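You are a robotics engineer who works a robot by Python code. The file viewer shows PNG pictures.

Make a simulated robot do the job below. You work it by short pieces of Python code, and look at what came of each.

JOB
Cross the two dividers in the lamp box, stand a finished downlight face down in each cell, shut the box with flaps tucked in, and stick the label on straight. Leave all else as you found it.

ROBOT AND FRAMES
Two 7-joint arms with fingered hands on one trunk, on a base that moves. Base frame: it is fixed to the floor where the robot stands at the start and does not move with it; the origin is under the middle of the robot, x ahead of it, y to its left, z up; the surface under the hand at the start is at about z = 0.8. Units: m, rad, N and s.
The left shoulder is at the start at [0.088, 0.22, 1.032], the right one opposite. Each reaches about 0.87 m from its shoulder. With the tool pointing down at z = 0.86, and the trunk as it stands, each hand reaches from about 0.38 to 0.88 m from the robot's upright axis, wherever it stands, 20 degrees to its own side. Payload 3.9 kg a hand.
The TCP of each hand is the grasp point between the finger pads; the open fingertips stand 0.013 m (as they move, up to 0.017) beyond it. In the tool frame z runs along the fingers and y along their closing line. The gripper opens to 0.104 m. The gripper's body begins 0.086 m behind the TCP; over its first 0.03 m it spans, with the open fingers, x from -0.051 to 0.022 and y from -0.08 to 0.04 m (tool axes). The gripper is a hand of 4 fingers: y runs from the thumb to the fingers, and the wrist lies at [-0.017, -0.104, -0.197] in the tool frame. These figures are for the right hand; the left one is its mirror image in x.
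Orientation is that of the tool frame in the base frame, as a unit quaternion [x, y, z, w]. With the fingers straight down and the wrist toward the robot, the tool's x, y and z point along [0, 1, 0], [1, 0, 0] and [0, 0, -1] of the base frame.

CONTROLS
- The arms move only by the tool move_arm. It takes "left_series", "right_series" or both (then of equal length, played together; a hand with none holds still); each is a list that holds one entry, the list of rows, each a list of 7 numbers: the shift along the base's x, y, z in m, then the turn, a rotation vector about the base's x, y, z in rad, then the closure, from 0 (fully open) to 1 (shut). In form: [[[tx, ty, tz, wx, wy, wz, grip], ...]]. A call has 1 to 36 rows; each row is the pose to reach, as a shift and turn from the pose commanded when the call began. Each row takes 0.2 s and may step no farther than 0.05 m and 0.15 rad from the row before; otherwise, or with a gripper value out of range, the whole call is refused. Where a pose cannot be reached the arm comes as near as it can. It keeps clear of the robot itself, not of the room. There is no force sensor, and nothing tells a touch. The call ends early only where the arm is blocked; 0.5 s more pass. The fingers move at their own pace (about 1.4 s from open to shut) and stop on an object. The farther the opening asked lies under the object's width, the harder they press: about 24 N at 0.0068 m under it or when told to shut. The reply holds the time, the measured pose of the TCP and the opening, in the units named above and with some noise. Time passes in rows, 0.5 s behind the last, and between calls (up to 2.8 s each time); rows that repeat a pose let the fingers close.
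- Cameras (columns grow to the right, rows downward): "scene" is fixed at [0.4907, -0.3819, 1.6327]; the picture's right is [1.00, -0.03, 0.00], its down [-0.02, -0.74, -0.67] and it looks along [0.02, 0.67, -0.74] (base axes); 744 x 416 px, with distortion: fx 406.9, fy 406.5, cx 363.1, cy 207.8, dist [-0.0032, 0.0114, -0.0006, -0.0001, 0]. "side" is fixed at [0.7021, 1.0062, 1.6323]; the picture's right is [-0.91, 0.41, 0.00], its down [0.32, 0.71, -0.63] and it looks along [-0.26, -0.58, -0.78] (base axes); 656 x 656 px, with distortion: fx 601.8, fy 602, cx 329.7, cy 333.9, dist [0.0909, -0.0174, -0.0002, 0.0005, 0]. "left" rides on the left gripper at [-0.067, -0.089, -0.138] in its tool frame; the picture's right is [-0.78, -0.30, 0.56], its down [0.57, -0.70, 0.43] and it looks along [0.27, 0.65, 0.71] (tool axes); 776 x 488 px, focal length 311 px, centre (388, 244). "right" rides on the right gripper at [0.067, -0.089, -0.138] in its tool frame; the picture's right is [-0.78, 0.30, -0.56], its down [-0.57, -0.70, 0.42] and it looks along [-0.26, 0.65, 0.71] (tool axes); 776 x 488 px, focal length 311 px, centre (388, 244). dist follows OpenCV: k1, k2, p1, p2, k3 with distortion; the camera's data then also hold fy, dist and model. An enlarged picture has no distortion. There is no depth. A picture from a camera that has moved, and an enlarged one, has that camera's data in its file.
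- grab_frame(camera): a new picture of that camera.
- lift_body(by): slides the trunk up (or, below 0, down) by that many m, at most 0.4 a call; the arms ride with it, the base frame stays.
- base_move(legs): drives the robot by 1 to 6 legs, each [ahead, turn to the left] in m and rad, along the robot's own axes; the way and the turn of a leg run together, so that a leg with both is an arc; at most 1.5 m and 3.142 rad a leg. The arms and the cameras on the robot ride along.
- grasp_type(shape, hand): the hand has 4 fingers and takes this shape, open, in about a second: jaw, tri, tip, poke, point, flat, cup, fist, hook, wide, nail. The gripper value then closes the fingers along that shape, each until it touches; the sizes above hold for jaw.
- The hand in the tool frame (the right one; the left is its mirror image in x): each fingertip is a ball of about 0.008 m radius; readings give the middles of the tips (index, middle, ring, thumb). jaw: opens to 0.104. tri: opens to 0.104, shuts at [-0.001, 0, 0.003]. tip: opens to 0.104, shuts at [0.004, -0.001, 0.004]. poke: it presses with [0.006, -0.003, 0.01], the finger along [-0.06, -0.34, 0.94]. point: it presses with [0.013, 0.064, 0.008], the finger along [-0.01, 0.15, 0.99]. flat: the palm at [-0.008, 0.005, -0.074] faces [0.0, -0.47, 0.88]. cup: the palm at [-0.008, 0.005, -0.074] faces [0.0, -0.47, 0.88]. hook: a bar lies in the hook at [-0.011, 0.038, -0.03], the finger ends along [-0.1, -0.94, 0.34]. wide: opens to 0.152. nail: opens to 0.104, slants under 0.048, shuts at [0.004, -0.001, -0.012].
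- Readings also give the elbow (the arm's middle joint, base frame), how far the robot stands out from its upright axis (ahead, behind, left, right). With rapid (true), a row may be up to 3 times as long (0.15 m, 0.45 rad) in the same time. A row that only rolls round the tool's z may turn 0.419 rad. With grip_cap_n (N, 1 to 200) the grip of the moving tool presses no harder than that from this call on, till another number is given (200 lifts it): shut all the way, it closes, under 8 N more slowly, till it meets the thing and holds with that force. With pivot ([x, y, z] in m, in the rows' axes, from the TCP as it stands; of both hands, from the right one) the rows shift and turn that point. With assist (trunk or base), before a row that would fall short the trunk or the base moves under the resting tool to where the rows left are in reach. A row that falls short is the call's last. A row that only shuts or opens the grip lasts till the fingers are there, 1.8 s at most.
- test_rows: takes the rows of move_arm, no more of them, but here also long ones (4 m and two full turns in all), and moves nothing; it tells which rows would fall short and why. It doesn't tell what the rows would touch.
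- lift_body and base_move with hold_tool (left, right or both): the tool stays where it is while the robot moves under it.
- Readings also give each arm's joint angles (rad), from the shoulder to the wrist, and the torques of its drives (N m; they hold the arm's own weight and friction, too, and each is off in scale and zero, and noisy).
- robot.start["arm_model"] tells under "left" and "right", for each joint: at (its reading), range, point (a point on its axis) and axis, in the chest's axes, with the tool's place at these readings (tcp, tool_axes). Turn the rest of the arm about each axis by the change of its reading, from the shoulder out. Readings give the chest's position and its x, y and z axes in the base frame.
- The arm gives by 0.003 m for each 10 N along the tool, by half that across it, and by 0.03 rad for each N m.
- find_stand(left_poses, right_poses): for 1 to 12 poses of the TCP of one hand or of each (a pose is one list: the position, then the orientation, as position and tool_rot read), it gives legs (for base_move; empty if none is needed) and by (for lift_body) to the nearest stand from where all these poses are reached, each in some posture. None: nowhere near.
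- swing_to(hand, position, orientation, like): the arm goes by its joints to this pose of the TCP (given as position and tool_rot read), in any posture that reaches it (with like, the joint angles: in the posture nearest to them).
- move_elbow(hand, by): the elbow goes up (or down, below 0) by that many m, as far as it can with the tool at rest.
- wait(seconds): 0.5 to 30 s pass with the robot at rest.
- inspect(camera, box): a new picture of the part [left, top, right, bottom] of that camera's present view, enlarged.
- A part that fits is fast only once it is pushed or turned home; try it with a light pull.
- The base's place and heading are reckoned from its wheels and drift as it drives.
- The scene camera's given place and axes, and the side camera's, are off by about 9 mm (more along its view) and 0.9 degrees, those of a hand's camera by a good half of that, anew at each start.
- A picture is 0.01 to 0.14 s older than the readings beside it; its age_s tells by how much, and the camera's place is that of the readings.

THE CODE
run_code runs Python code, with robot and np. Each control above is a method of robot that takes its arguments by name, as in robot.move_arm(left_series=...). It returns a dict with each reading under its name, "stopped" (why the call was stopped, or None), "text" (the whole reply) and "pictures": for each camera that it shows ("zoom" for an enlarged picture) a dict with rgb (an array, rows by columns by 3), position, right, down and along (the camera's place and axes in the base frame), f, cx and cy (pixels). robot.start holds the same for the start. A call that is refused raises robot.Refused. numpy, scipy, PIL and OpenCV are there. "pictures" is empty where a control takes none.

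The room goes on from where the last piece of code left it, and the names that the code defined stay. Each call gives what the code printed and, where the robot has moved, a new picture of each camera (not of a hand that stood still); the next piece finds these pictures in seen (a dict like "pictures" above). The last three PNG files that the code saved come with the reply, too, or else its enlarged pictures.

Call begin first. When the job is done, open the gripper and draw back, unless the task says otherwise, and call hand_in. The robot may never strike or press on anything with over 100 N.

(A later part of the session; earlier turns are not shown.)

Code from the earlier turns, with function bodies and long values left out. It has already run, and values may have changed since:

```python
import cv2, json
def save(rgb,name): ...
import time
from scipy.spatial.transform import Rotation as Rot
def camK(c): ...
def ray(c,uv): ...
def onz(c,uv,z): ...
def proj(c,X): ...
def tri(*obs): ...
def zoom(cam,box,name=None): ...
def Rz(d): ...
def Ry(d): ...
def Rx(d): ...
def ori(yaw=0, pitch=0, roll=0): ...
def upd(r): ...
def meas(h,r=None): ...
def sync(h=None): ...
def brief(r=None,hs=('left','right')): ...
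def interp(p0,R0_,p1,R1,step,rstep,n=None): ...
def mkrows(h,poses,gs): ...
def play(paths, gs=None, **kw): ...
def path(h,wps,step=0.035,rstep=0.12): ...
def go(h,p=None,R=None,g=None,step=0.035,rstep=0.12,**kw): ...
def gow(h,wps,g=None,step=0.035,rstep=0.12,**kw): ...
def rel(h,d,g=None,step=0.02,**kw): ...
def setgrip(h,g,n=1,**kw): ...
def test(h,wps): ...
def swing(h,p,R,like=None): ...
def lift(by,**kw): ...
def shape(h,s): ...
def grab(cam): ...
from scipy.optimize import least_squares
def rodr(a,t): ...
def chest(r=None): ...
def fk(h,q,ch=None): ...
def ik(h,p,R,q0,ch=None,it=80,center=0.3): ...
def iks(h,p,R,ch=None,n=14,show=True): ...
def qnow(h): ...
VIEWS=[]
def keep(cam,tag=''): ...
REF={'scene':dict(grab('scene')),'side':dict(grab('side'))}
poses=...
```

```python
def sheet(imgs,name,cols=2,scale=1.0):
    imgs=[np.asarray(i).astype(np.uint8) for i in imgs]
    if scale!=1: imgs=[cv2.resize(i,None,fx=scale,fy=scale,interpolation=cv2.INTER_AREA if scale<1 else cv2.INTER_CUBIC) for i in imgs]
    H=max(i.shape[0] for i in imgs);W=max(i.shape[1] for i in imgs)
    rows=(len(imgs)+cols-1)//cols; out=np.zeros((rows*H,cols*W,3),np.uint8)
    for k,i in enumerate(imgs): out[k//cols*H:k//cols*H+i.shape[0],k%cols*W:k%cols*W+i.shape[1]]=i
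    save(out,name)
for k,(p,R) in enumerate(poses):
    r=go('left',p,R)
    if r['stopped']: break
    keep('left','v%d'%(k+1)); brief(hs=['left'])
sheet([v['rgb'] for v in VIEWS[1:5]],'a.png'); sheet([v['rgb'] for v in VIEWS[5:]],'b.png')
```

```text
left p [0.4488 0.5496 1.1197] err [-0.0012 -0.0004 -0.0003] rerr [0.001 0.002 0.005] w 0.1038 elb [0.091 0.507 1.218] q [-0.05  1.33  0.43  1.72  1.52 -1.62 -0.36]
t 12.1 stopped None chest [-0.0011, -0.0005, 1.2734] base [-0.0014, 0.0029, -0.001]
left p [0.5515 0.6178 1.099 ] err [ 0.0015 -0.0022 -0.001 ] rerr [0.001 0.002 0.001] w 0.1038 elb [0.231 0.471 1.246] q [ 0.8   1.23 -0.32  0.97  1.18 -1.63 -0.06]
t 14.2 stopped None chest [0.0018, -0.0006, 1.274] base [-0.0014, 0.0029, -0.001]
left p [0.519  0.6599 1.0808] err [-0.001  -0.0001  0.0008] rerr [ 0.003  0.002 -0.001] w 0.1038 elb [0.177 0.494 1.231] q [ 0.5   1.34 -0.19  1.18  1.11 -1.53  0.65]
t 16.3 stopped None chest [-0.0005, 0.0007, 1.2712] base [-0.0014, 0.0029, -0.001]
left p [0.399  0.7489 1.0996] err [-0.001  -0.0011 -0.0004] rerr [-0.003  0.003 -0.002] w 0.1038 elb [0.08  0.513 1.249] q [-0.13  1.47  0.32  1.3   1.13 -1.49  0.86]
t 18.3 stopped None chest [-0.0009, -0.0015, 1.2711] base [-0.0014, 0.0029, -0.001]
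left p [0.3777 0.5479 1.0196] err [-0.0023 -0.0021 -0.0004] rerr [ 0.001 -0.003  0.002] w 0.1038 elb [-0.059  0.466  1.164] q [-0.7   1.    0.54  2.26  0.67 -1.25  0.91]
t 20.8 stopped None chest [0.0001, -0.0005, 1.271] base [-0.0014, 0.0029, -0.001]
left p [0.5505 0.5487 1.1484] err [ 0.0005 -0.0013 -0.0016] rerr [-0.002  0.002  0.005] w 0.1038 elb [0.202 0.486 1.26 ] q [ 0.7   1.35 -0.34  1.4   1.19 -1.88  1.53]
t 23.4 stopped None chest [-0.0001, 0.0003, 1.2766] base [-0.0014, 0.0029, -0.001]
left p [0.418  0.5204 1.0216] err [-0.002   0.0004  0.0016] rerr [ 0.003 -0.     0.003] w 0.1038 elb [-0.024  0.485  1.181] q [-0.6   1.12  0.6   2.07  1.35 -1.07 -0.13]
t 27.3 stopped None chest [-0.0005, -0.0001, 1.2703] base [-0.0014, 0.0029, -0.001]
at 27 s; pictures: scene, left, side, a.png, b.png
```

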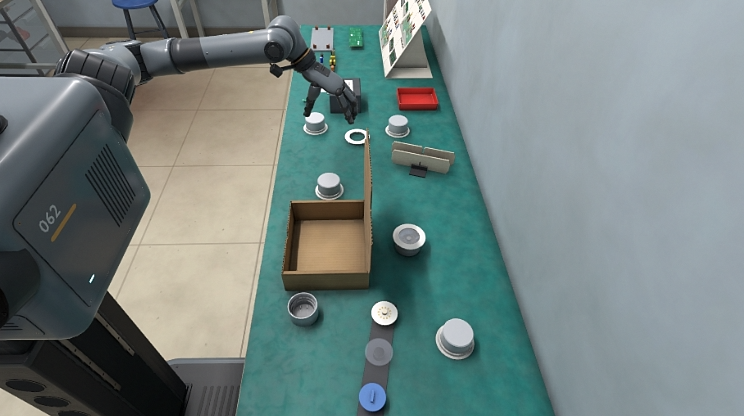

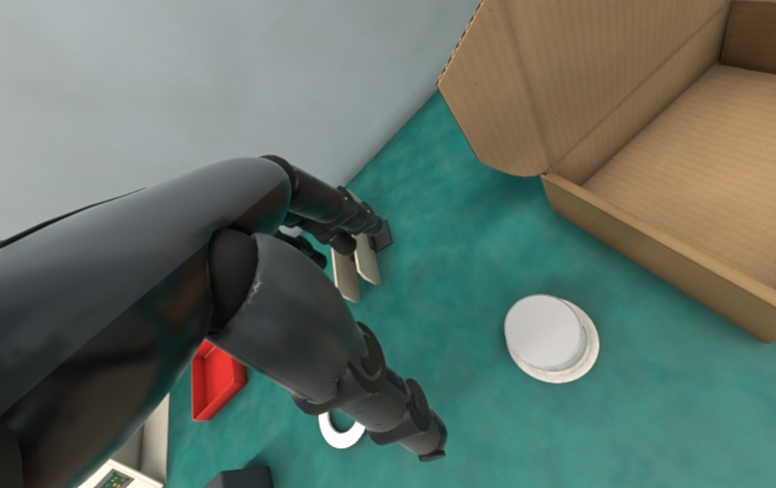

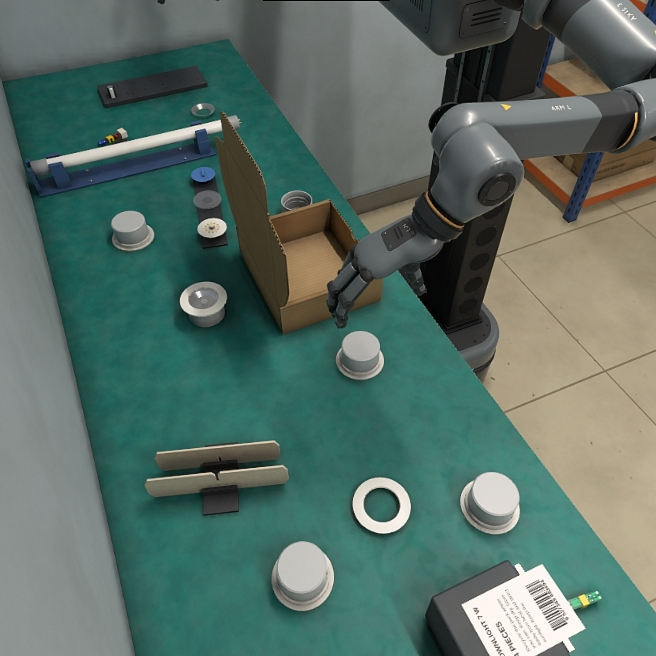

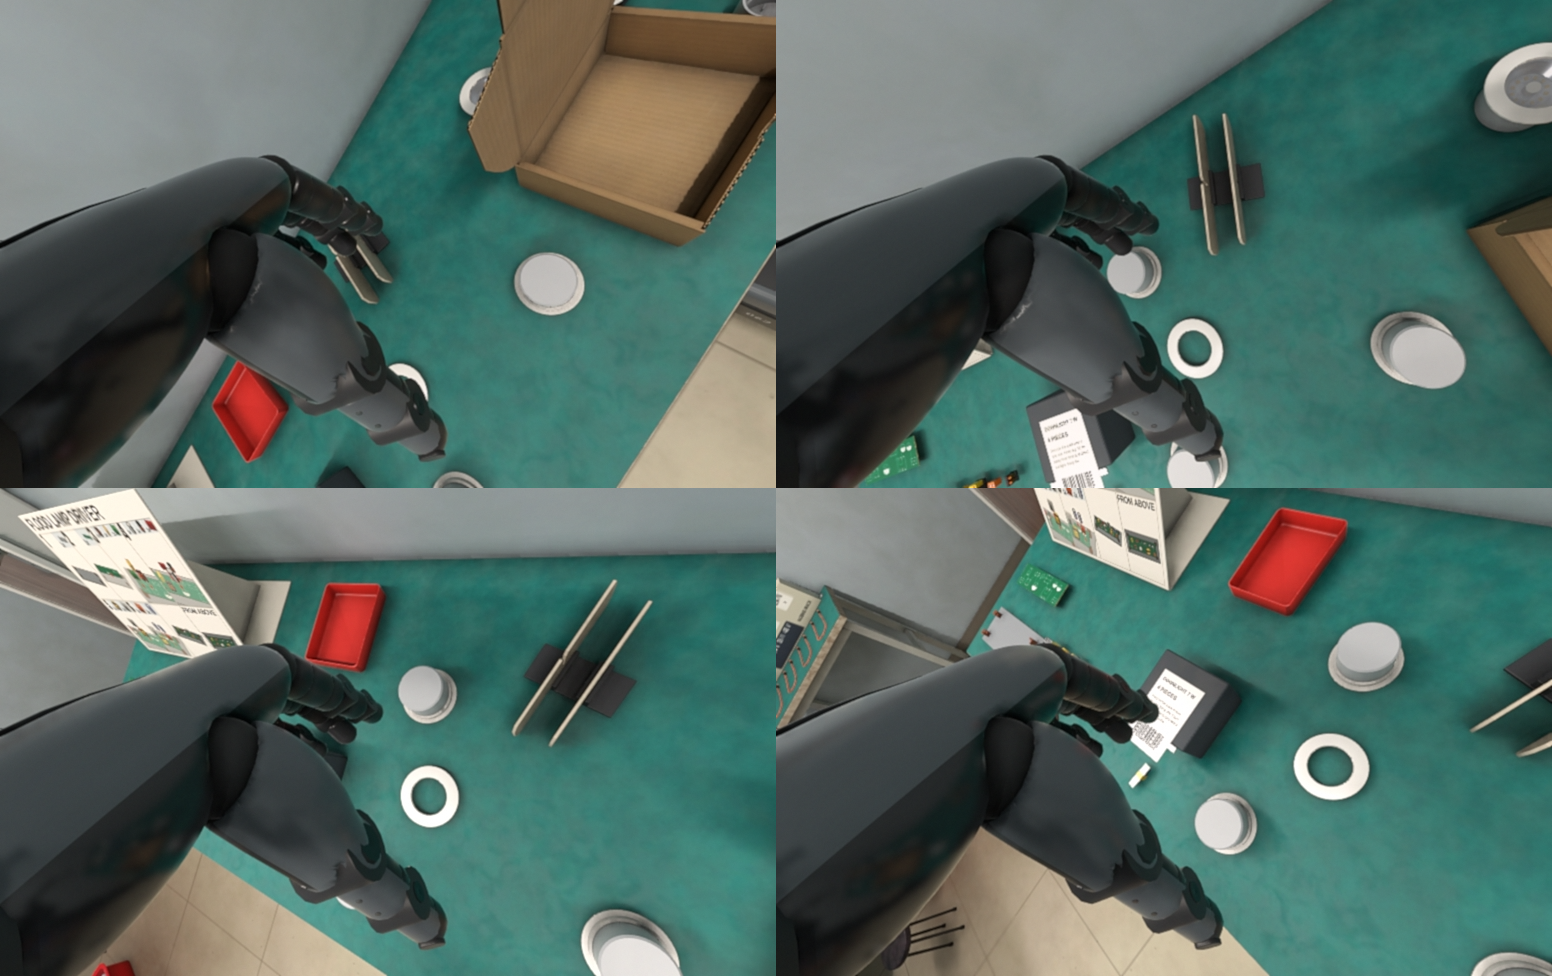

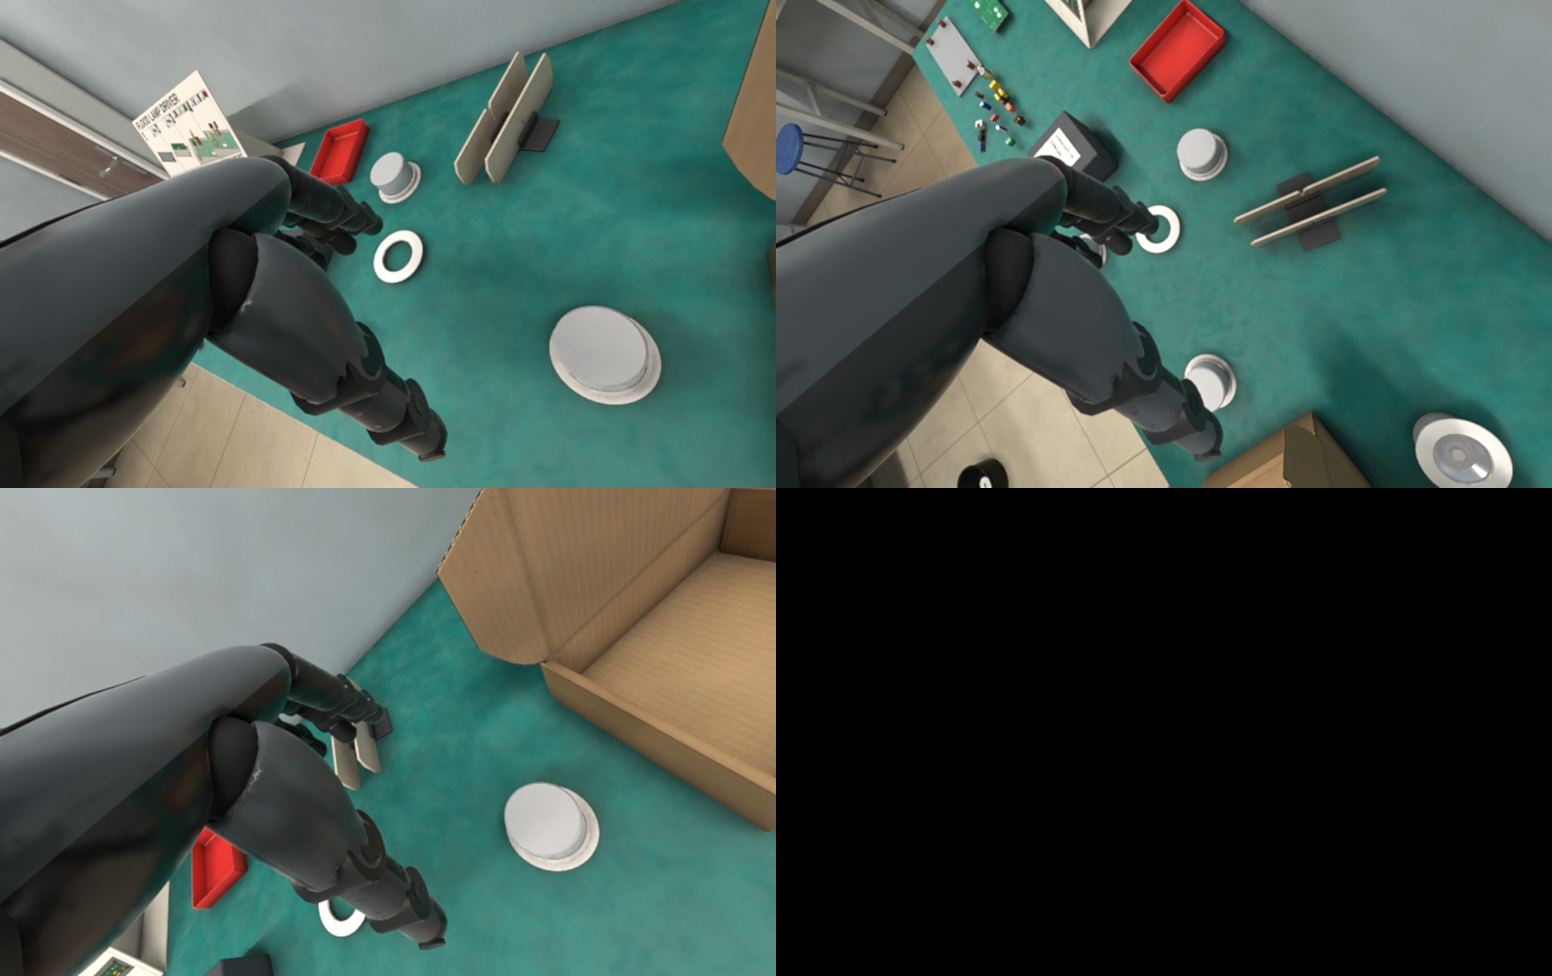

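```python
go('left',[0.40,0.62,1.08],ori(30,0))
poses=[([0.45,-0.2,1.08],ori(0,-15)),([0.55,-0.12,1.10],ori(20,-25)),([0.58,-0.10,1.08],ori(-25,-20)),([0.40,-0.05,1.08],ori(45,-10)),([0.36,0.10,1.12],ori(20,-15)),([0.36,0.10,1.05],ori(65,-10)),([0.40,-0.1,1.0],ori(30,0))]
print(test('right',poses))
```

```text
every row is in reach
right fingertips at the last pose, as now bent (base frame): [[0.444, -0.059, 0.997], [0.456, -0.079, 0.996], [0.468, -0.1, 1.0], [0.347, -0.129, 0.999]]
at 29 s; pictures: scene, left, side
```

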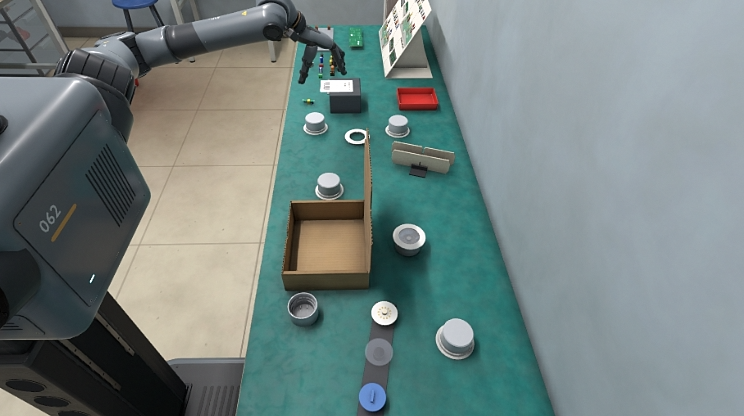

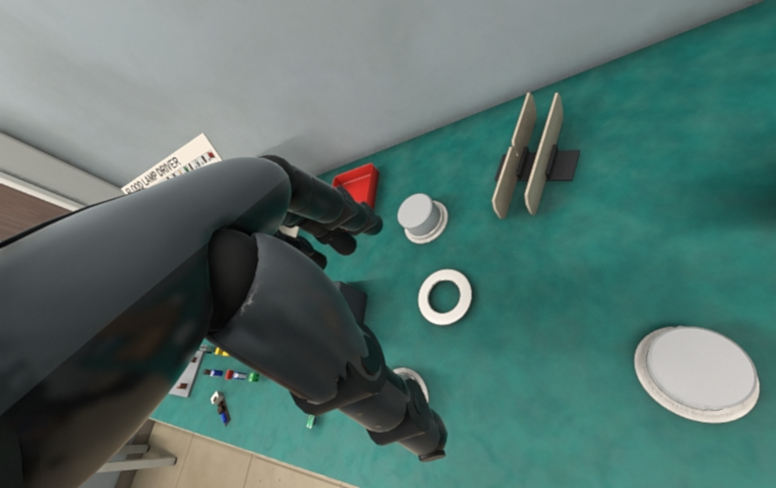

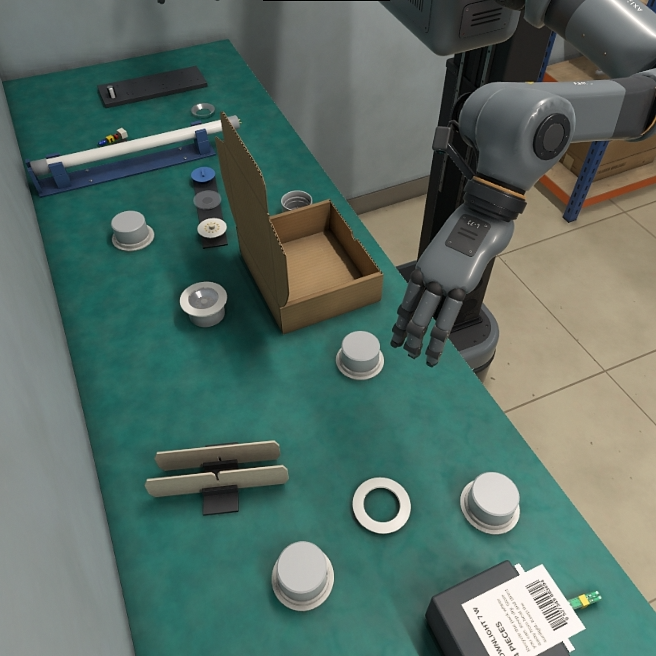

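```python
keep('left','v8')
n0=len(VIEWS)
for k,(p,R) in enumerate(poses):
    r=go('right',p,R)
    if r['stopped']: break
    robot.wait(seconds=0.5)
    keep('right','r%d'%k); brief(hs=['right'])
sheet([v['rgb'] for v in VIEWS[n0:n0+4]],'a.png'); sheet([v['rgb'] for v in VIEWS[n0+4:]],'b.png')
```

```text
right p [ 0.4507 -0.2004  1.0818] err [ 0.0007 -0.0004  0.0018] rerr [-0.005  0.003 -0.002] w 0.1034 elb [ 0.195 -0.492  1.286] q [ 0.8   1.47 -0.65  2.12 -1.79  1.4  -2.29]
t 32.2 stopped None chest [-0.0001, 0.0001, 1.2746] base [-0.0014, 0.0029, -0.001]
right p [ 0.5493 -0.1192  1.1006] err [-0.0007  0.0008  0.0006] rerr [-0.001  0.001  0.002] w 0.1034 elb [ 0.322 -0.392  1.253] q [ 1.16  0.93 -0.84  1.52 -1.8   1.61 -2.75]
t 35.1 stopped None chest [-0.0002, 0.0001, 1.2746] base [-0.0014, 0.0029, -0.001]
right p [ 0.5785 -0.0998  1.0806] err [-0.0015  0.0002  0.0006] rerr [0.003 0.003 0.005] w 0.1034 elb [ 0.336 -0.372  1.256] q [ 1.2   0.87 -0.9   1.5  -2.    1.67 -1.93]
t 38.5 stopped None chest [-0.0002, 0.0001, 1.2746] base [-0.0014, 0.0029, -0.001]
right p [ 0.3986 -0.05    1.0811] err [-0.0014  0.      0.0011] rerr [ 0.    -0.003  0.005] w 0.1034 elb [ 0.276 -0.441  1.246] q [ 1.    1.13 -0.82  2.2  -1.81  1.32 -2.7 ]
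t 42.1 stopped None chest [-0.0004, 0.0001, 1.2711] base [-0.0014, 0.0029, -0.001]
right p [0.3581 0.1011 1.1195] err [-0.0019  0.0011 -0.0005] rerr [-0.002  0.002  0.001] w 0.1034 elb [ 0.378 -0.26   1.264] q [ 1.38  0.5  -0.98  1.93 -1.97  1.74 -1.91]
t 44.7 stopped None chest [-0.0004, 0.0008, 1.276] base [-0.0014, 0.0029, -0.001]
right p [0.3596 0.101  1.0507] err [-0.0004  0.001   0.0007] rerr [-0.002 -0.001  0.002] w 0.1034 elb [ 0.36  -0.307  1.217] q [ 1.2   0.62 -1.06  1.97 -1.93  1.31 -2.75]
t 47.4 stopped None chest [0.0002, -0.0003, 1.2709] base [-0.0014, 0.0029, -0.001]
right p [ 0.4    -0.1004  0.9997] err [ 0.     -0.0004 -0.0003] rerr [-0.002  0.001  0.007] w 0.1034 elb [ 0.202 -0.486  1.255] q [ 0.76  1.4  -0.9   2.38 -2.17  0.99 -2.38]
t 50.2 stopped None chest [0.0001, -0.0004, 1.2714] base [-0.0014, 0.0029, -0.001]
at 50 s; pictures: scene, right, side, a.png, b.png
```

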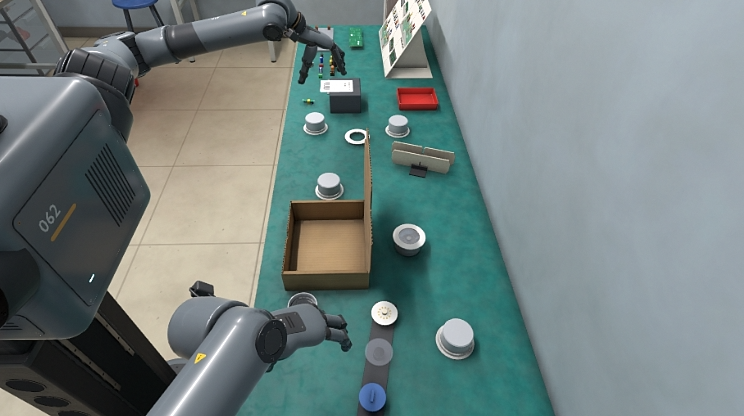

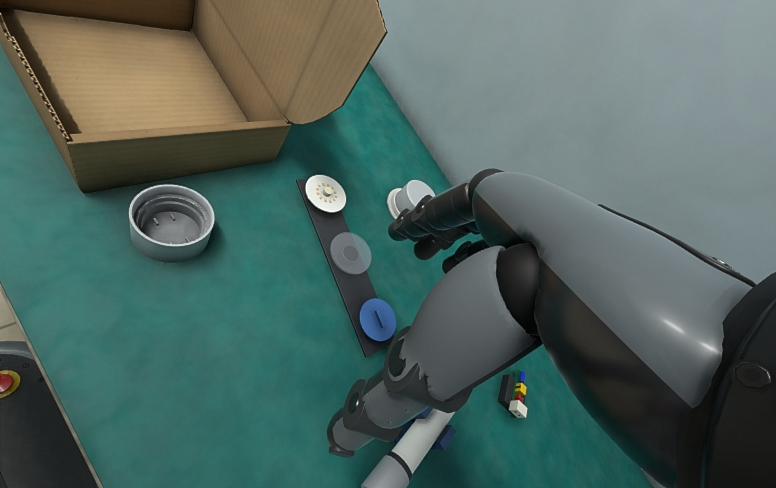

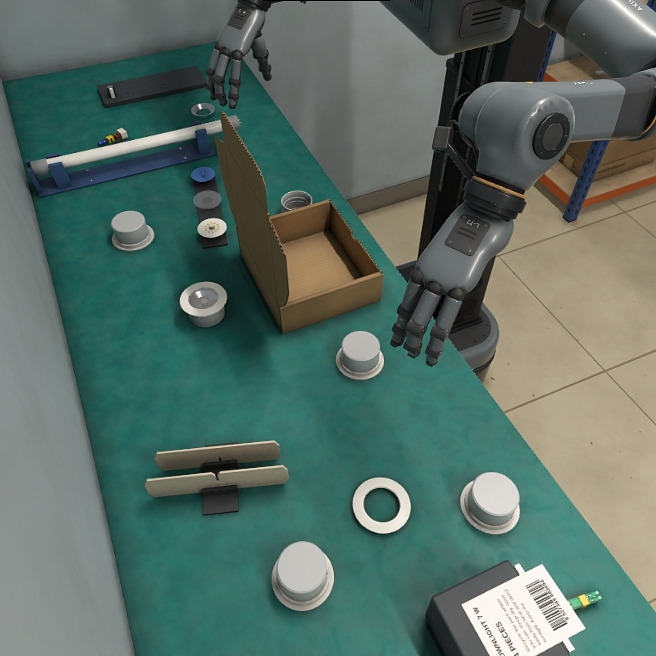

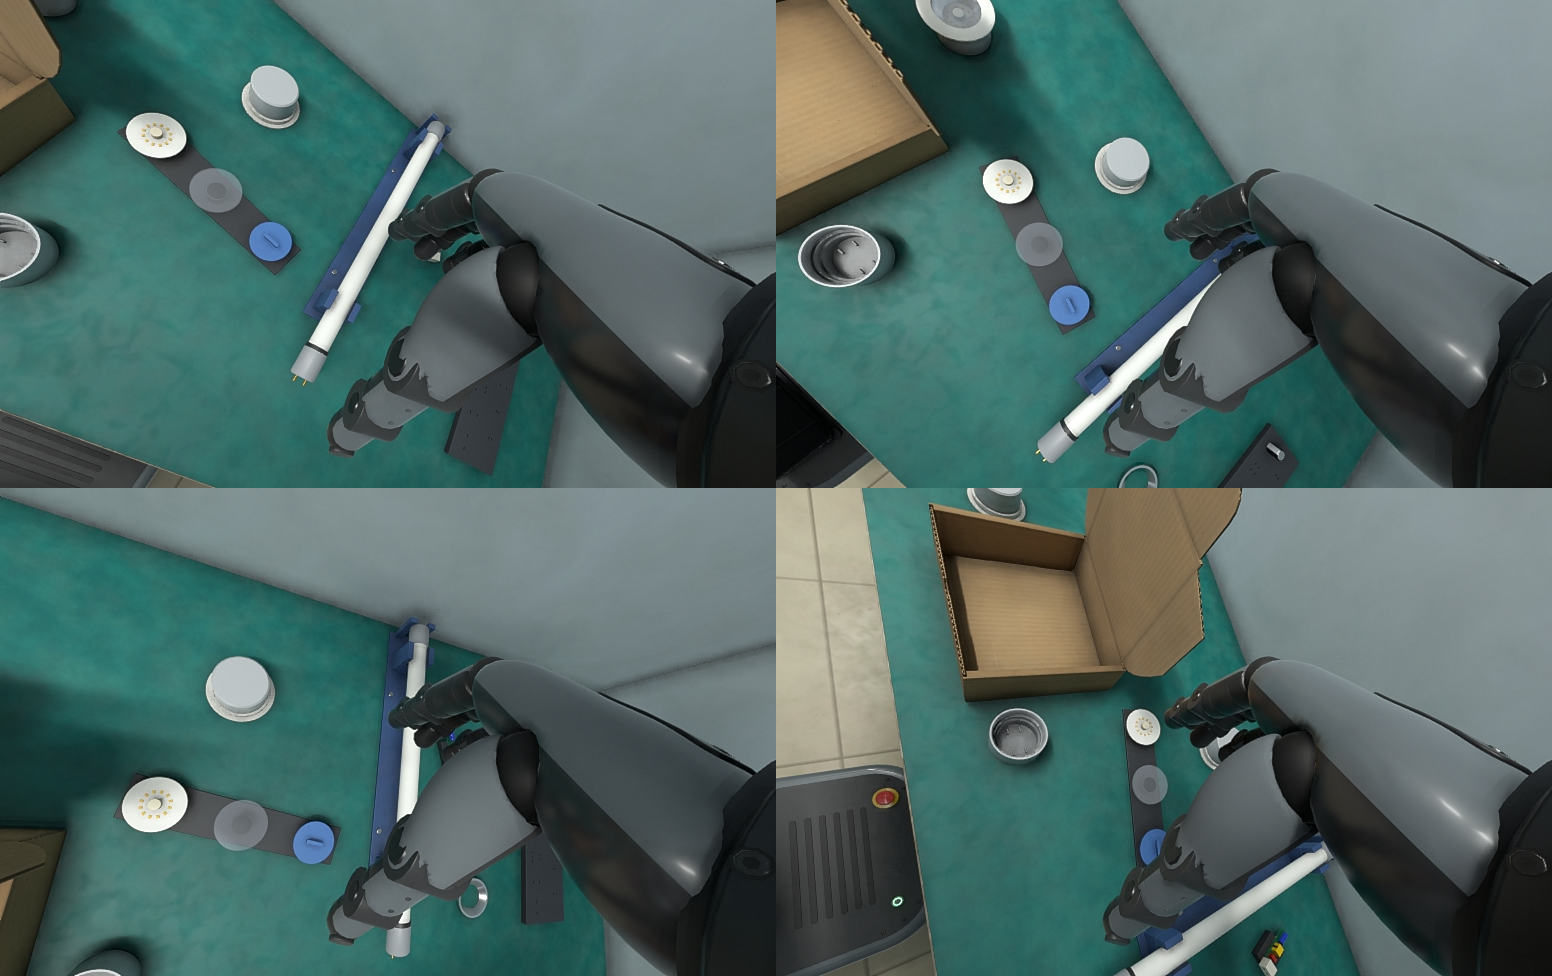

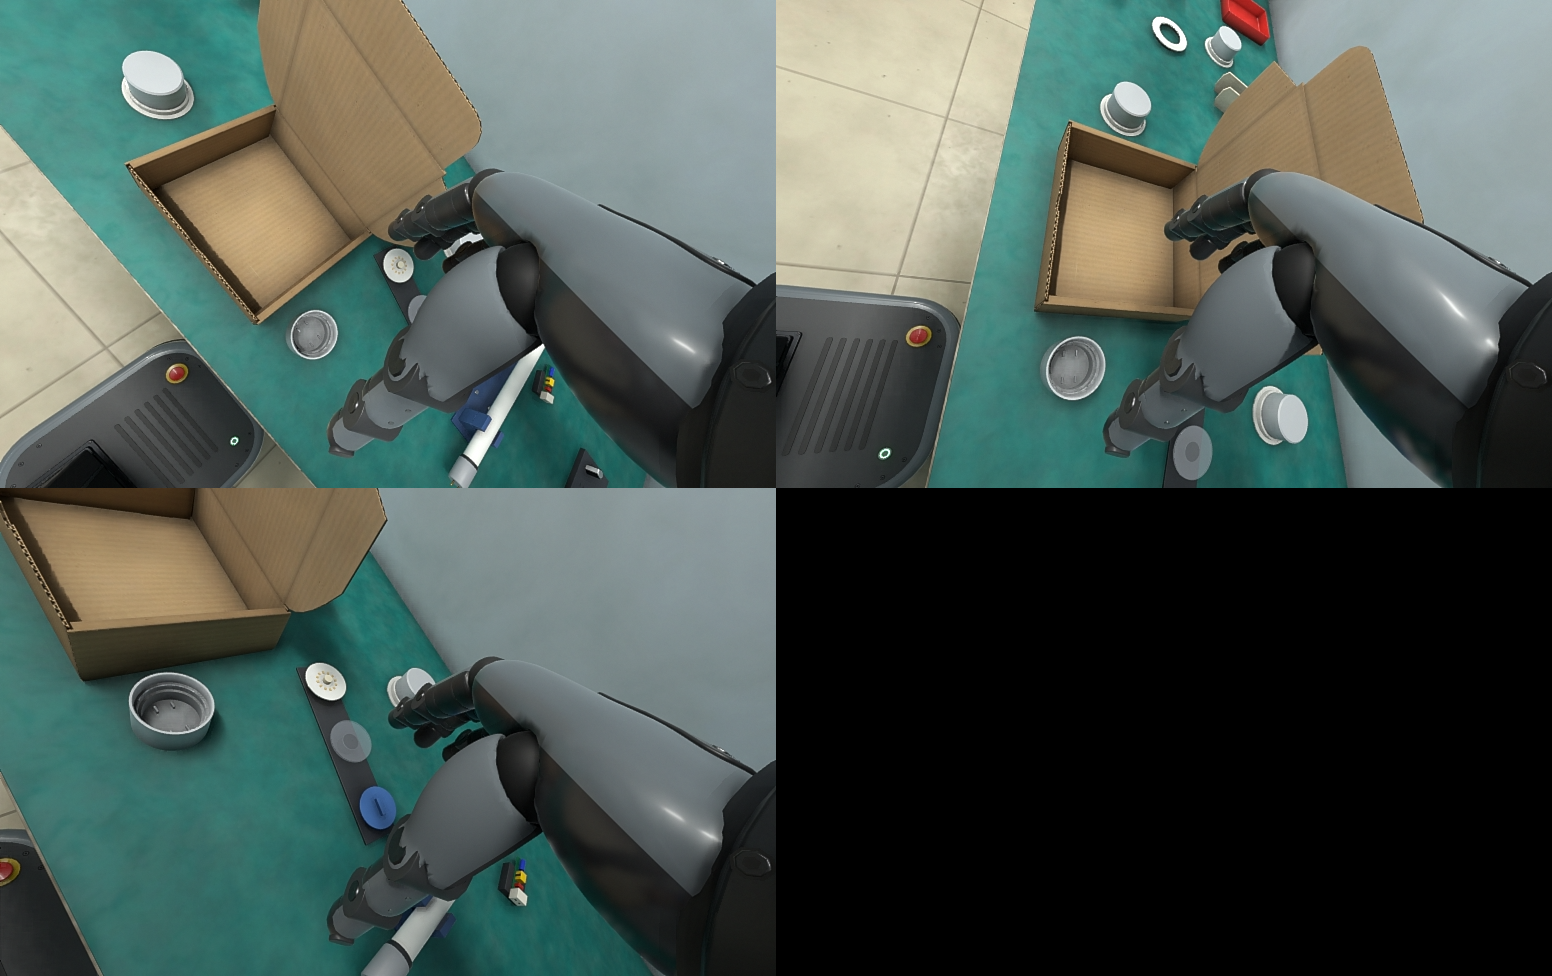

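```python
CAL={k:np.zeros(6) for k in ['left','right','scene','side']}
def corr(c,cam=None,x=None,extra=None):
    cam=cam or c['cam']; x=CAL[cam] if x is None else x
    if extra is not None: x=x+extra
    R=np.array([c['right'],c['down'],c['along']],float); 
    U,_,Vt=np.linalg.svd(R); R=U@Vt
    d=dict(c); d['position']=np.array(c['position'])+R.T@x[:3]
    R2=(R.T@Rot.from_rotvec(x[3:]).as_matrix()).T
    d['right'],d['down'],d['along']=R2; return d
def rays(c,uv):
    K,d,R,p=camK(c); uv=np.array(uv,float).reshape(-1,1,2)
    n=cv2.undistortPoints(uv,K,d)[:,0]; v=np.c_[n,np.ones(len(n))]@R
    return p,v
def onzs(c,uv,z):
    p,v=rays(c,uv); return p+v*((z-p[2])/v[:,2])[:,None]
def projn(c,X):
    K,d,R,p=camK(c); Y=(np.asarray(X,float)-p)@R.T
    z=np.where(Y[...,2]>0.01,Y[...,2],np.nan); x=Y[...,0]/z; y=Y[...,1]/z
    r2=x*x+y*y; f=1+d[0]*r2+d[1]*r2*r2+d[4]*r2**3
    xd=x*f+2*d[2]*x*y+d[3]*(r2+2*x*x); yd=y*f+d[2]*(r2+2*y*y)+2*d[3]*x*y
    if np.any(d): xd=np.where(r2>1.6,np.nan,xd)
    return np.stack([K[0,0]*xd+K[0,2],K[1,1]*yd+K[1,2]],-1)
def warp(c,O,U,V,nu,nv,img=None,interp=cv2.INTER_LINEAR):
    u,v=np.meshgrid(np.arange(nu),np.arange(nv)); X=np.array(O)+u[...,None]*np.array(U)+v[...,None]*np.array(V)
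    uv=np.nan_to_num(projn(c,X),nan=-1e4).astype(np.float32)
    return cv2.remap(np.asarray(c['rgb']) if img is None else img,uv[...,0],uv[...,1],interp)
REF['scene']['cam']='scene'; REF['side']['cam']='side'
ALL=VIEWS+[REF['scene'],REF['side']]
def green(rgb):
    f=cv2.GaussianBlur(np.asarray(rgb).astype(np.float32),(0,0),0.8)
    m=((f[...,1]>f[...,0]*1.35)&(f[...,1]>45)&(f[...,1]>f[...,2]*0.95)).astype(np.uint8)
    return cv2.erode(m,np.ones((5,5),np.uint8))
res=0.0015; X0,Y0=0.26,-0.5; NU,NV=int(0.66/res),int(1.6/res)
def rect(c,z):
    g=np.log(np.asarray(c['rgb'])[...,1].astype(np.float32)+5)
    I=warp(c,[X0,Y0,z],[res,0,0],[0,res,0],NU,NV,g); M=warp(c,[X0,Y0,z],[res,0,0],[0,res,0],NU,NV,green(c['rgb']).astype(np.float32))>0.99
    M=M.astype(np.float32)
    lp=lambda s: cv2.GaussianBlur(I*M,(0,0),s)/(cv2.GaussianBlur(M,(0,0),s)+1e-6)
    return (lp(1.0)-lp(6))*M,M
def match_all(cs,z,search=16,hw=22,stride=22,thr=0.6):
    RR=[rect(c,z) for c in cs]; out=[]
    for i in range(len(cs)):
        for j in range(i+1,len(cs)):
            (A,MA),(B,MB)=RR[i],RR[j]
            if (MA*MB).sum()<3000: continue
            for v in range(hw+search,NV-hw-search,stride):
                for u in range(hw+search,NU-hw-search,stride):
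                    if MA[v-hw:v+hw,u-hw:u+hw].mean()<0.98 or MB[v-hw:v+hw,u-hw:u+hw].mean()<0.98: continue
                    s=cv2.matchTemplate(B[v-hw-search:v+hw+search,u-hw-search:u+hw+search],A[v-hw:v+hw,u-hw:u+hw],cv2.TM_CCOEFF_NORMED)
                    _,mx,_,(a,b)=cv2.minMaxLoc(s)
                    if mx<thr or min(a,b)==0 or max(a,b)==2*search: continue
                    da=0.5*(s[b,a-1]-s[b,a+1])/(s[b,a-1]-2*mx+s[b,a+1]); db=0.5*(s[b-1,a]-s[b+1,a])/(s[b-1,a]-2*mx+s[b+1,a])
                    PA=np.array([X0+u*res,Y0+v*res,z]); PB=PA+np.array([a+da-search,b+db-search,0])*res
                    out.append((i,j,projn(cs[i],PA),projn(cs[j],PB),mx))
    return out
t=time.time(); MT=match_all([corr(c) for c in ALL],0.787); print(len(MT),time.time()-t)
from collections import Counter
print(Counter([m[0] for m in MT]+[m[1] for m in MT]))
sheet([np.clip(rect(corr(ALL[k]),0.787)[0]*2000+128,0,255)[...,None].repeat(3,2) for k in (2,3,9,17)],'a.png',cols=4)
```

```text
3458 30.524653434753418
Counter({17: 661, 2: 646, 8: 641, 1: 606, 6: 564, 5: 540, 16: 538, 3: 503, 7: 366, 4: 343, 10: 279, 9: 267, 14: 243, 11: 221, 15: 178, 13: 126, 12: 115, 0: 79})
at 50 s; pictures: a.png
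```

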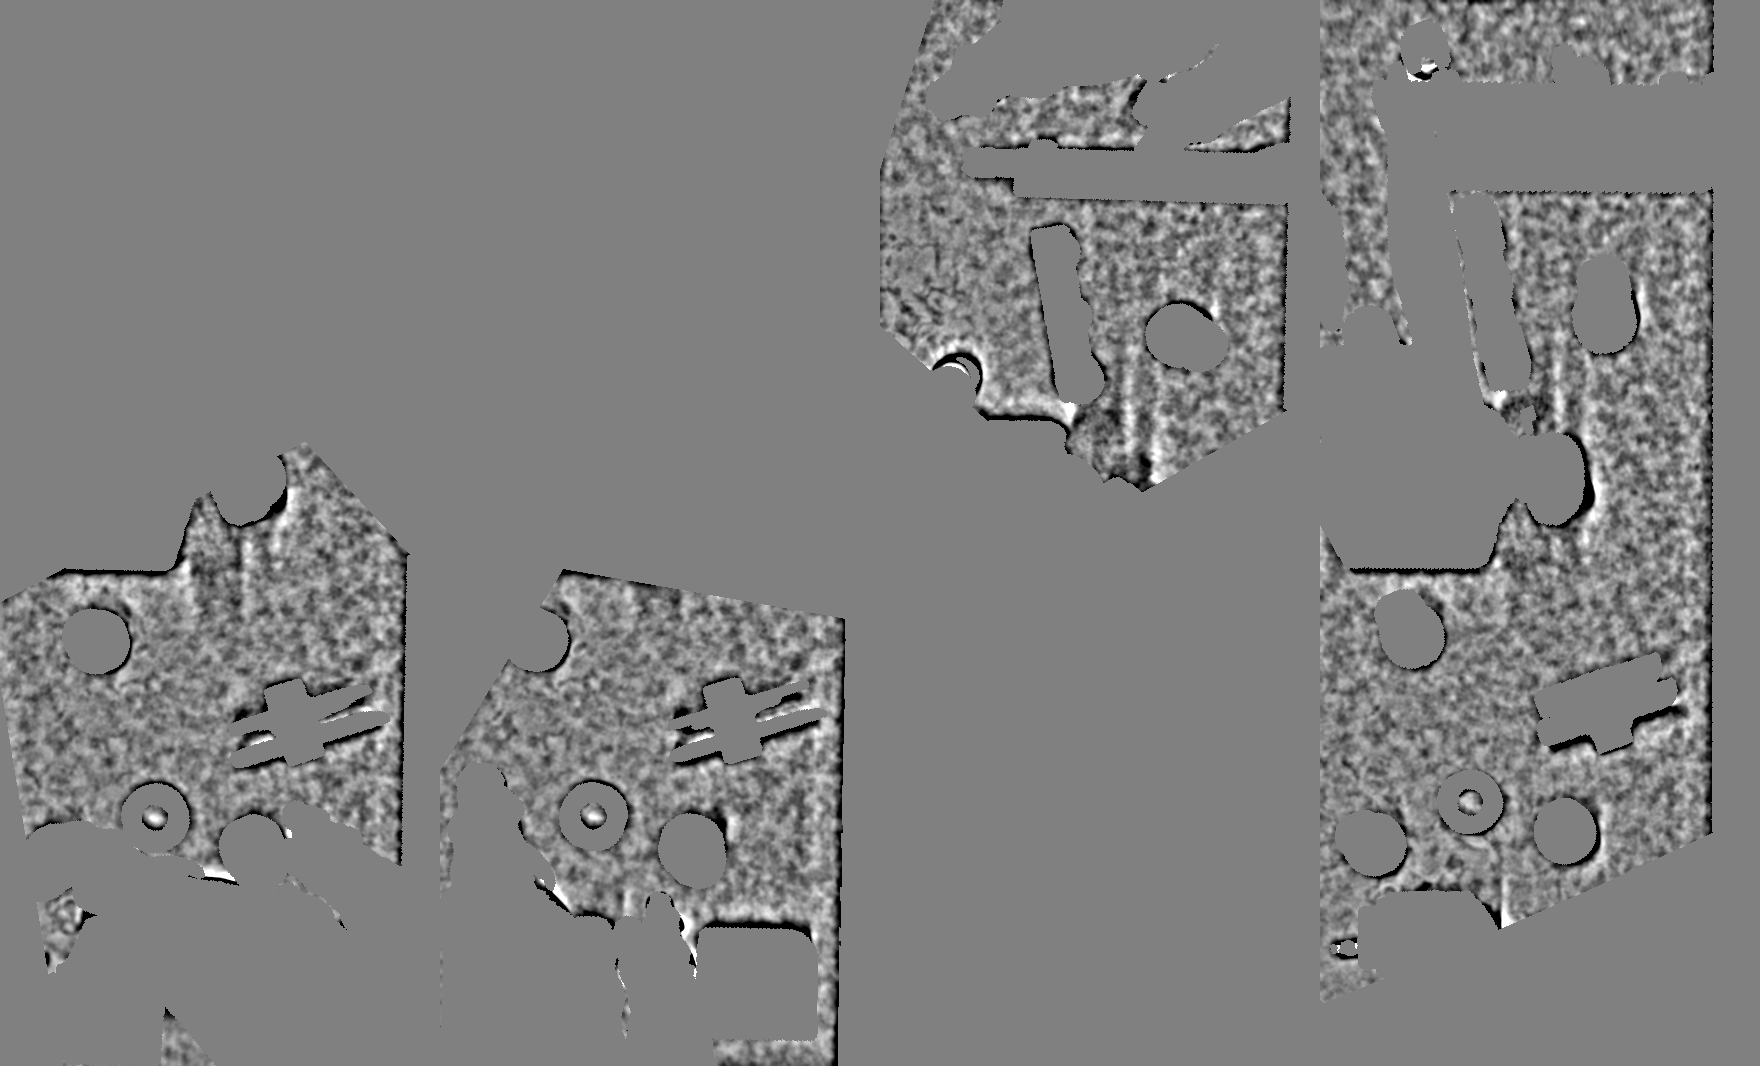

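```python
names=['left','right','scene','side']
def bundle(cs,MT,z0):
    n=len(cs)
    I=np.array([m[0] for m in MT]);J=np.array([m[1] for m in MT]);UA=np.array([m[2] for m in MT]);UB=np.array([m[3] for m in MT])
    NA=np.zeros((len(MT),3));NB=NA.copy()
    for k,c in enumerate(cs):
        K,d,R,p=camK(c)
        for idx,U,N in((I,UA,NA),(J,UB,NB)):
            s=idx==k
            if s.any(): N[s]=np.c_[cv2.undistortPoints(U[s].reshape(-1,1,2),K,d)[:,0],np.ones(s.sum())]
    def cams(x):
        return [corr(c,x=x[1+6*names.index(c['cam']):7+6*names.index(c['cam'])],extra=x[25+6*k:31+6*k]) for k,c in enumerate(cs)]
    def f(x):
        z=x[0]; cc=cams(x)
        Ps=np.array([c['position'] for c in cc]);Rs=np.array([[c['right'],c['down'],c['along']] for c in cc])
        def hit(idx,N):
            v=np.einsum('ni,nij->nj',N,Rs[idx]);p=Ps[idx]; return (p+v*((z-p[:,2])/v[:,2])[:,None])[:,:2]
        e=((hit(I,NA)-hit(J,NB))/0.001).ravel()
        e=np.sign(e)*np.sqrt(np.log1p(e*e))
        pri=[x[1:13]/np.tile([.005]*3+[.008]*3,2),x[13:25]/np.tile([.009]*3+[.015]*3,2),x[25:]/np.tile([.0005]*3+[.0015]*3,n)]
        return np.r_[e*0.5,np.concatenate(pri)]
    x0=np.zeros(25+6*n); x0[0]=z0
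    for k,nm in enumerate(names): x0[1+6*k:7+6*k]=CAL[nm]
    s=least_squares(f,x0,x_scale=0.01,max_nfev=40)
    e=s.fun[:2*len(MT)]*2; e=np.sqrt(np.expm1(e*e))
    sd=np.sqrt(np.diag(np.linalg.inv(s.jac.T@s.jac)))
    print('z',s.x[0],sd[0],'median res mm',np.median(e),'90%',np.percentile(e,90))
    for k,nm in enumerate(names): print(nm,s.x[1+6*k:7+6*k],sd[1+6*k:7+6*k])
    print('per-view',np.abs(s.x[25:].reshape(-1,6)).max(0))
    return s.x,cams(s.x)
t=time.time(); xs,CC=bundle(ALL,MT,0.787); print(time.time()-t)
```

```text
z 0.7987322237342626 0.0010967256434002005 median res mm 0.17846863595076534 90% 0.597094435852541
left [ 0.0003 -0.0001  0.0105 -0.0023  0.0108  0.0006] [0.0007 0.0006 0.001  0.001  0.0009 0.001 ]
right [ 0.0016 -0.0032  0.0019 -0.0013 -0.0038  0.0022] [0.0009 0.0008 0.0011 0.0012 0.0012 0.0012]
scene [-0.0065  0.0013 -0.0052  0.0179  0.0051 -0.0188] [0.0014 0.0016 0.0016 0.0018 0.0019 0.0018]
side [ 0.0063  0.0073 -0.0008  0.0019 -0.0128 -0.0088] [0.0013 0.0013 0.0016 0.0017 0.0019 0.0017]
per-view [0.0004 0.0003 0.0005 0.0016 0.0014 0.0015]
5.240421295166016
at 50 s; pictures: none, as the robot has not moved
```

```python
for k,nm in enumerate(names): CAL[nm]=xs[1+6*k:7+6*k].copy()
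MT=match_all(CC,xs[0],search=5,thr=0.65); print(len(MT))
xs,CC=bundle(ALL,MT,xs[0])
for k,nm in enumerate(names): CAL[nm]=xs[1+6*k:7+6*k].copy()
ZT=xs[0]
def crop(c,box,s=4,grid=10):
    l,t,r_,b=[int(v) for v in box]; im=np.asarray(c['rgb'])[t:b,l:r_]
    im=cv2.resize(im,None,fx=s,fy=s,interpolation=cv2.INTER_CUBIC).copy()
    return im
# hand-picked rough corners of the box
r3,r4,r5,r6=CC[12],CC[13],CC[14],CC[15]; v0,v1,v7=CC[0],CC[1],CC[7]; SC,SD=CC[16],CC[17]
print('front-right top',tri((r3,(188,185)),(r4,(257,323)),(r6,(71,143)),(v0,(703,250))))
print('front-left top',tri((r3,(154,18)),(r4,(126,164)),(r5,(294,121)),(v0,(515,357))))
print('back-right top',tri((r3,(346,182)),(r4,(370,233)),(r6,(290,124)),(v0,(572,131))))
print('back-left top',tri((r4,(275,104)),(v0,(432,235)),(v7,(542,176)),(v1,(518,165))))
print('wing R top outer',tri((r3,(427,150)),(r6,(386,32))))
print('wing L top outer',tri((v7,(437,85)),(v1,(469,128)),(r5,(502,63))))
print('wing L low outer',tri((v7,(479,161)),(v1,(486,170))))
```

```text
3567
z 0.7988660418131246 0.0010821315032164538 median res mm 0.16672340420992304 90% 0.5834405809632348
left [ 0.0002 -0.      0.0104 -0.0018  0.0111  0.0005] [0.0007 0.0005 0.001  0.0009 0.0009 0.001 ]
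right [ 0.0016 -0.0033  0.0018 -0.0016 -0.0036  0.0024] [0.0008 0.0007 0.001  0.001  0.001  0.001 ]
scene [-0.0069  0.0025 -0.0051  0.0191  0.0057 -0.0188] [0.0012 0.0012 0.0015 0.0016 0.0017 0.0017]
side [ 0.0059  0.0072 -0.0013  0.0019 -0.0124 -0.0087] [0.0012 0.0011 0.0015 0.0016 0.0018 0.0017]
per-view [0.0003 0.0003 0.0006 0.0018 0.0014 0.0015]
front-right top (array([0.3228, 0.1279, 0.872 ]), [0.0031, 0.0012, 0.0029, 0.0012])
front-left top (array([0.3185, 0.3529, 0.8696]), [0.0015, 0.0007, 0.0015, 0.0013])
back-right top (array([0.5152, 0.1318, 0.8688]), [0.0016, 0.0007, 0.0031, 0.0023])
back-left top (array([0.5108, 0.3574, 0.869 ]), [0.0027, 0.003, 0.0017, 0.0013])
wing R top outer (array([0.5192, 0.0842, 1.0304]), [0.0004, 0.0004])
wing L top outer (array([0.5129, 0.405 , 1.0307]), [0.0015, 0.0022, 0.0032])
wing L low outer (array([0.5091, 0.4069, 0.9522]), [0.0002, 0.0002])
at 50 s; pictures: none, as the robot has not moved
```

```python
def ortho(c,O,U,V,ur,vr,res=0.0005,grid=0.02,label=True):
    # plane point = O + u*U + v*V ; image x = u rising, image y = v falling
    U=np.array(U,float);V=np.array(V,float);O=np.array(O,float)
    nu=int((ur[1]-ur[0])/res);nv=int((vr[1]-vr[0])/res)
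    im=warp(c,O+U*ur[0]+V*vr[1],U*res,-V*res,nu,nv,interp=cv2.INTER_CUBIC).copy()
    if grid:
        ov=im.copy()
        for u in np.arange(np.ceil(ur[0]/grid-1e-6)*grid,ur[1],grid):
            x=int(round((u-ur[0])/res)); cv2.line(ov,(x,0),(x,nv),(255,255,0),1)
            if label: cv2.putText(im,'%d'%round(u*1000),(x+2,10),0,0.35,(255,255,255),1);cv2.putText(ov,'%d'%round(u*1000),(x+2,10),0,0.35,(255,255,255),1)
        for v in np.arange(np.ceil(vr[0]/grid-1e-6)*grid,vr[1],grid):
            y=int(round((vr[1]-v)/res)); cv2.line(ov,(0,y),(nu,y),(255,255,0),1)
            if label: cv2.putText(im,'%d'%round(v*1000),(1,y-2),0,0.35,(255,255,255),1);cv2.putText(ov,'%d'%round(v*1000),(1,y-2),0,0.35,(255,255,255),1)
        im=cv2.addWeighted(im,0.7,ov,0.3,0)
    return im
def frame(o,yaw):
    return dict(o=np.array(o,float),ex=Rz(yaw).apply([1,0,0]),ey=Rz(yaw).apply([0,1,0]),yaw=yaw)
B=frame([0.4168,0.2425,0.0],1.1)
def bp(x,y,z,F=None):
    F=F or B; return F['o']+F['ex']*x+F['ey']*y+np.array([0,0,z])
EZ=np.array([0,0,1.])
sheet([ortho(c,bp(0,0,0.869),-B['ey'],B['ex'],(-0.14,0.14),(-0.12,0.12),res=0.0004) for c in (r3,r4,v0,v1)],'a.png')
sheet([ortho(c,bp(0.097,0,0),-B['ey'],EZ,(-0.18,0.18),(0.79,1.14),res=0.0005) for c in (r4,v0,r3,r5)],'b.png')
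```

```text
at 50 s; pictures: a.png, b.png
```

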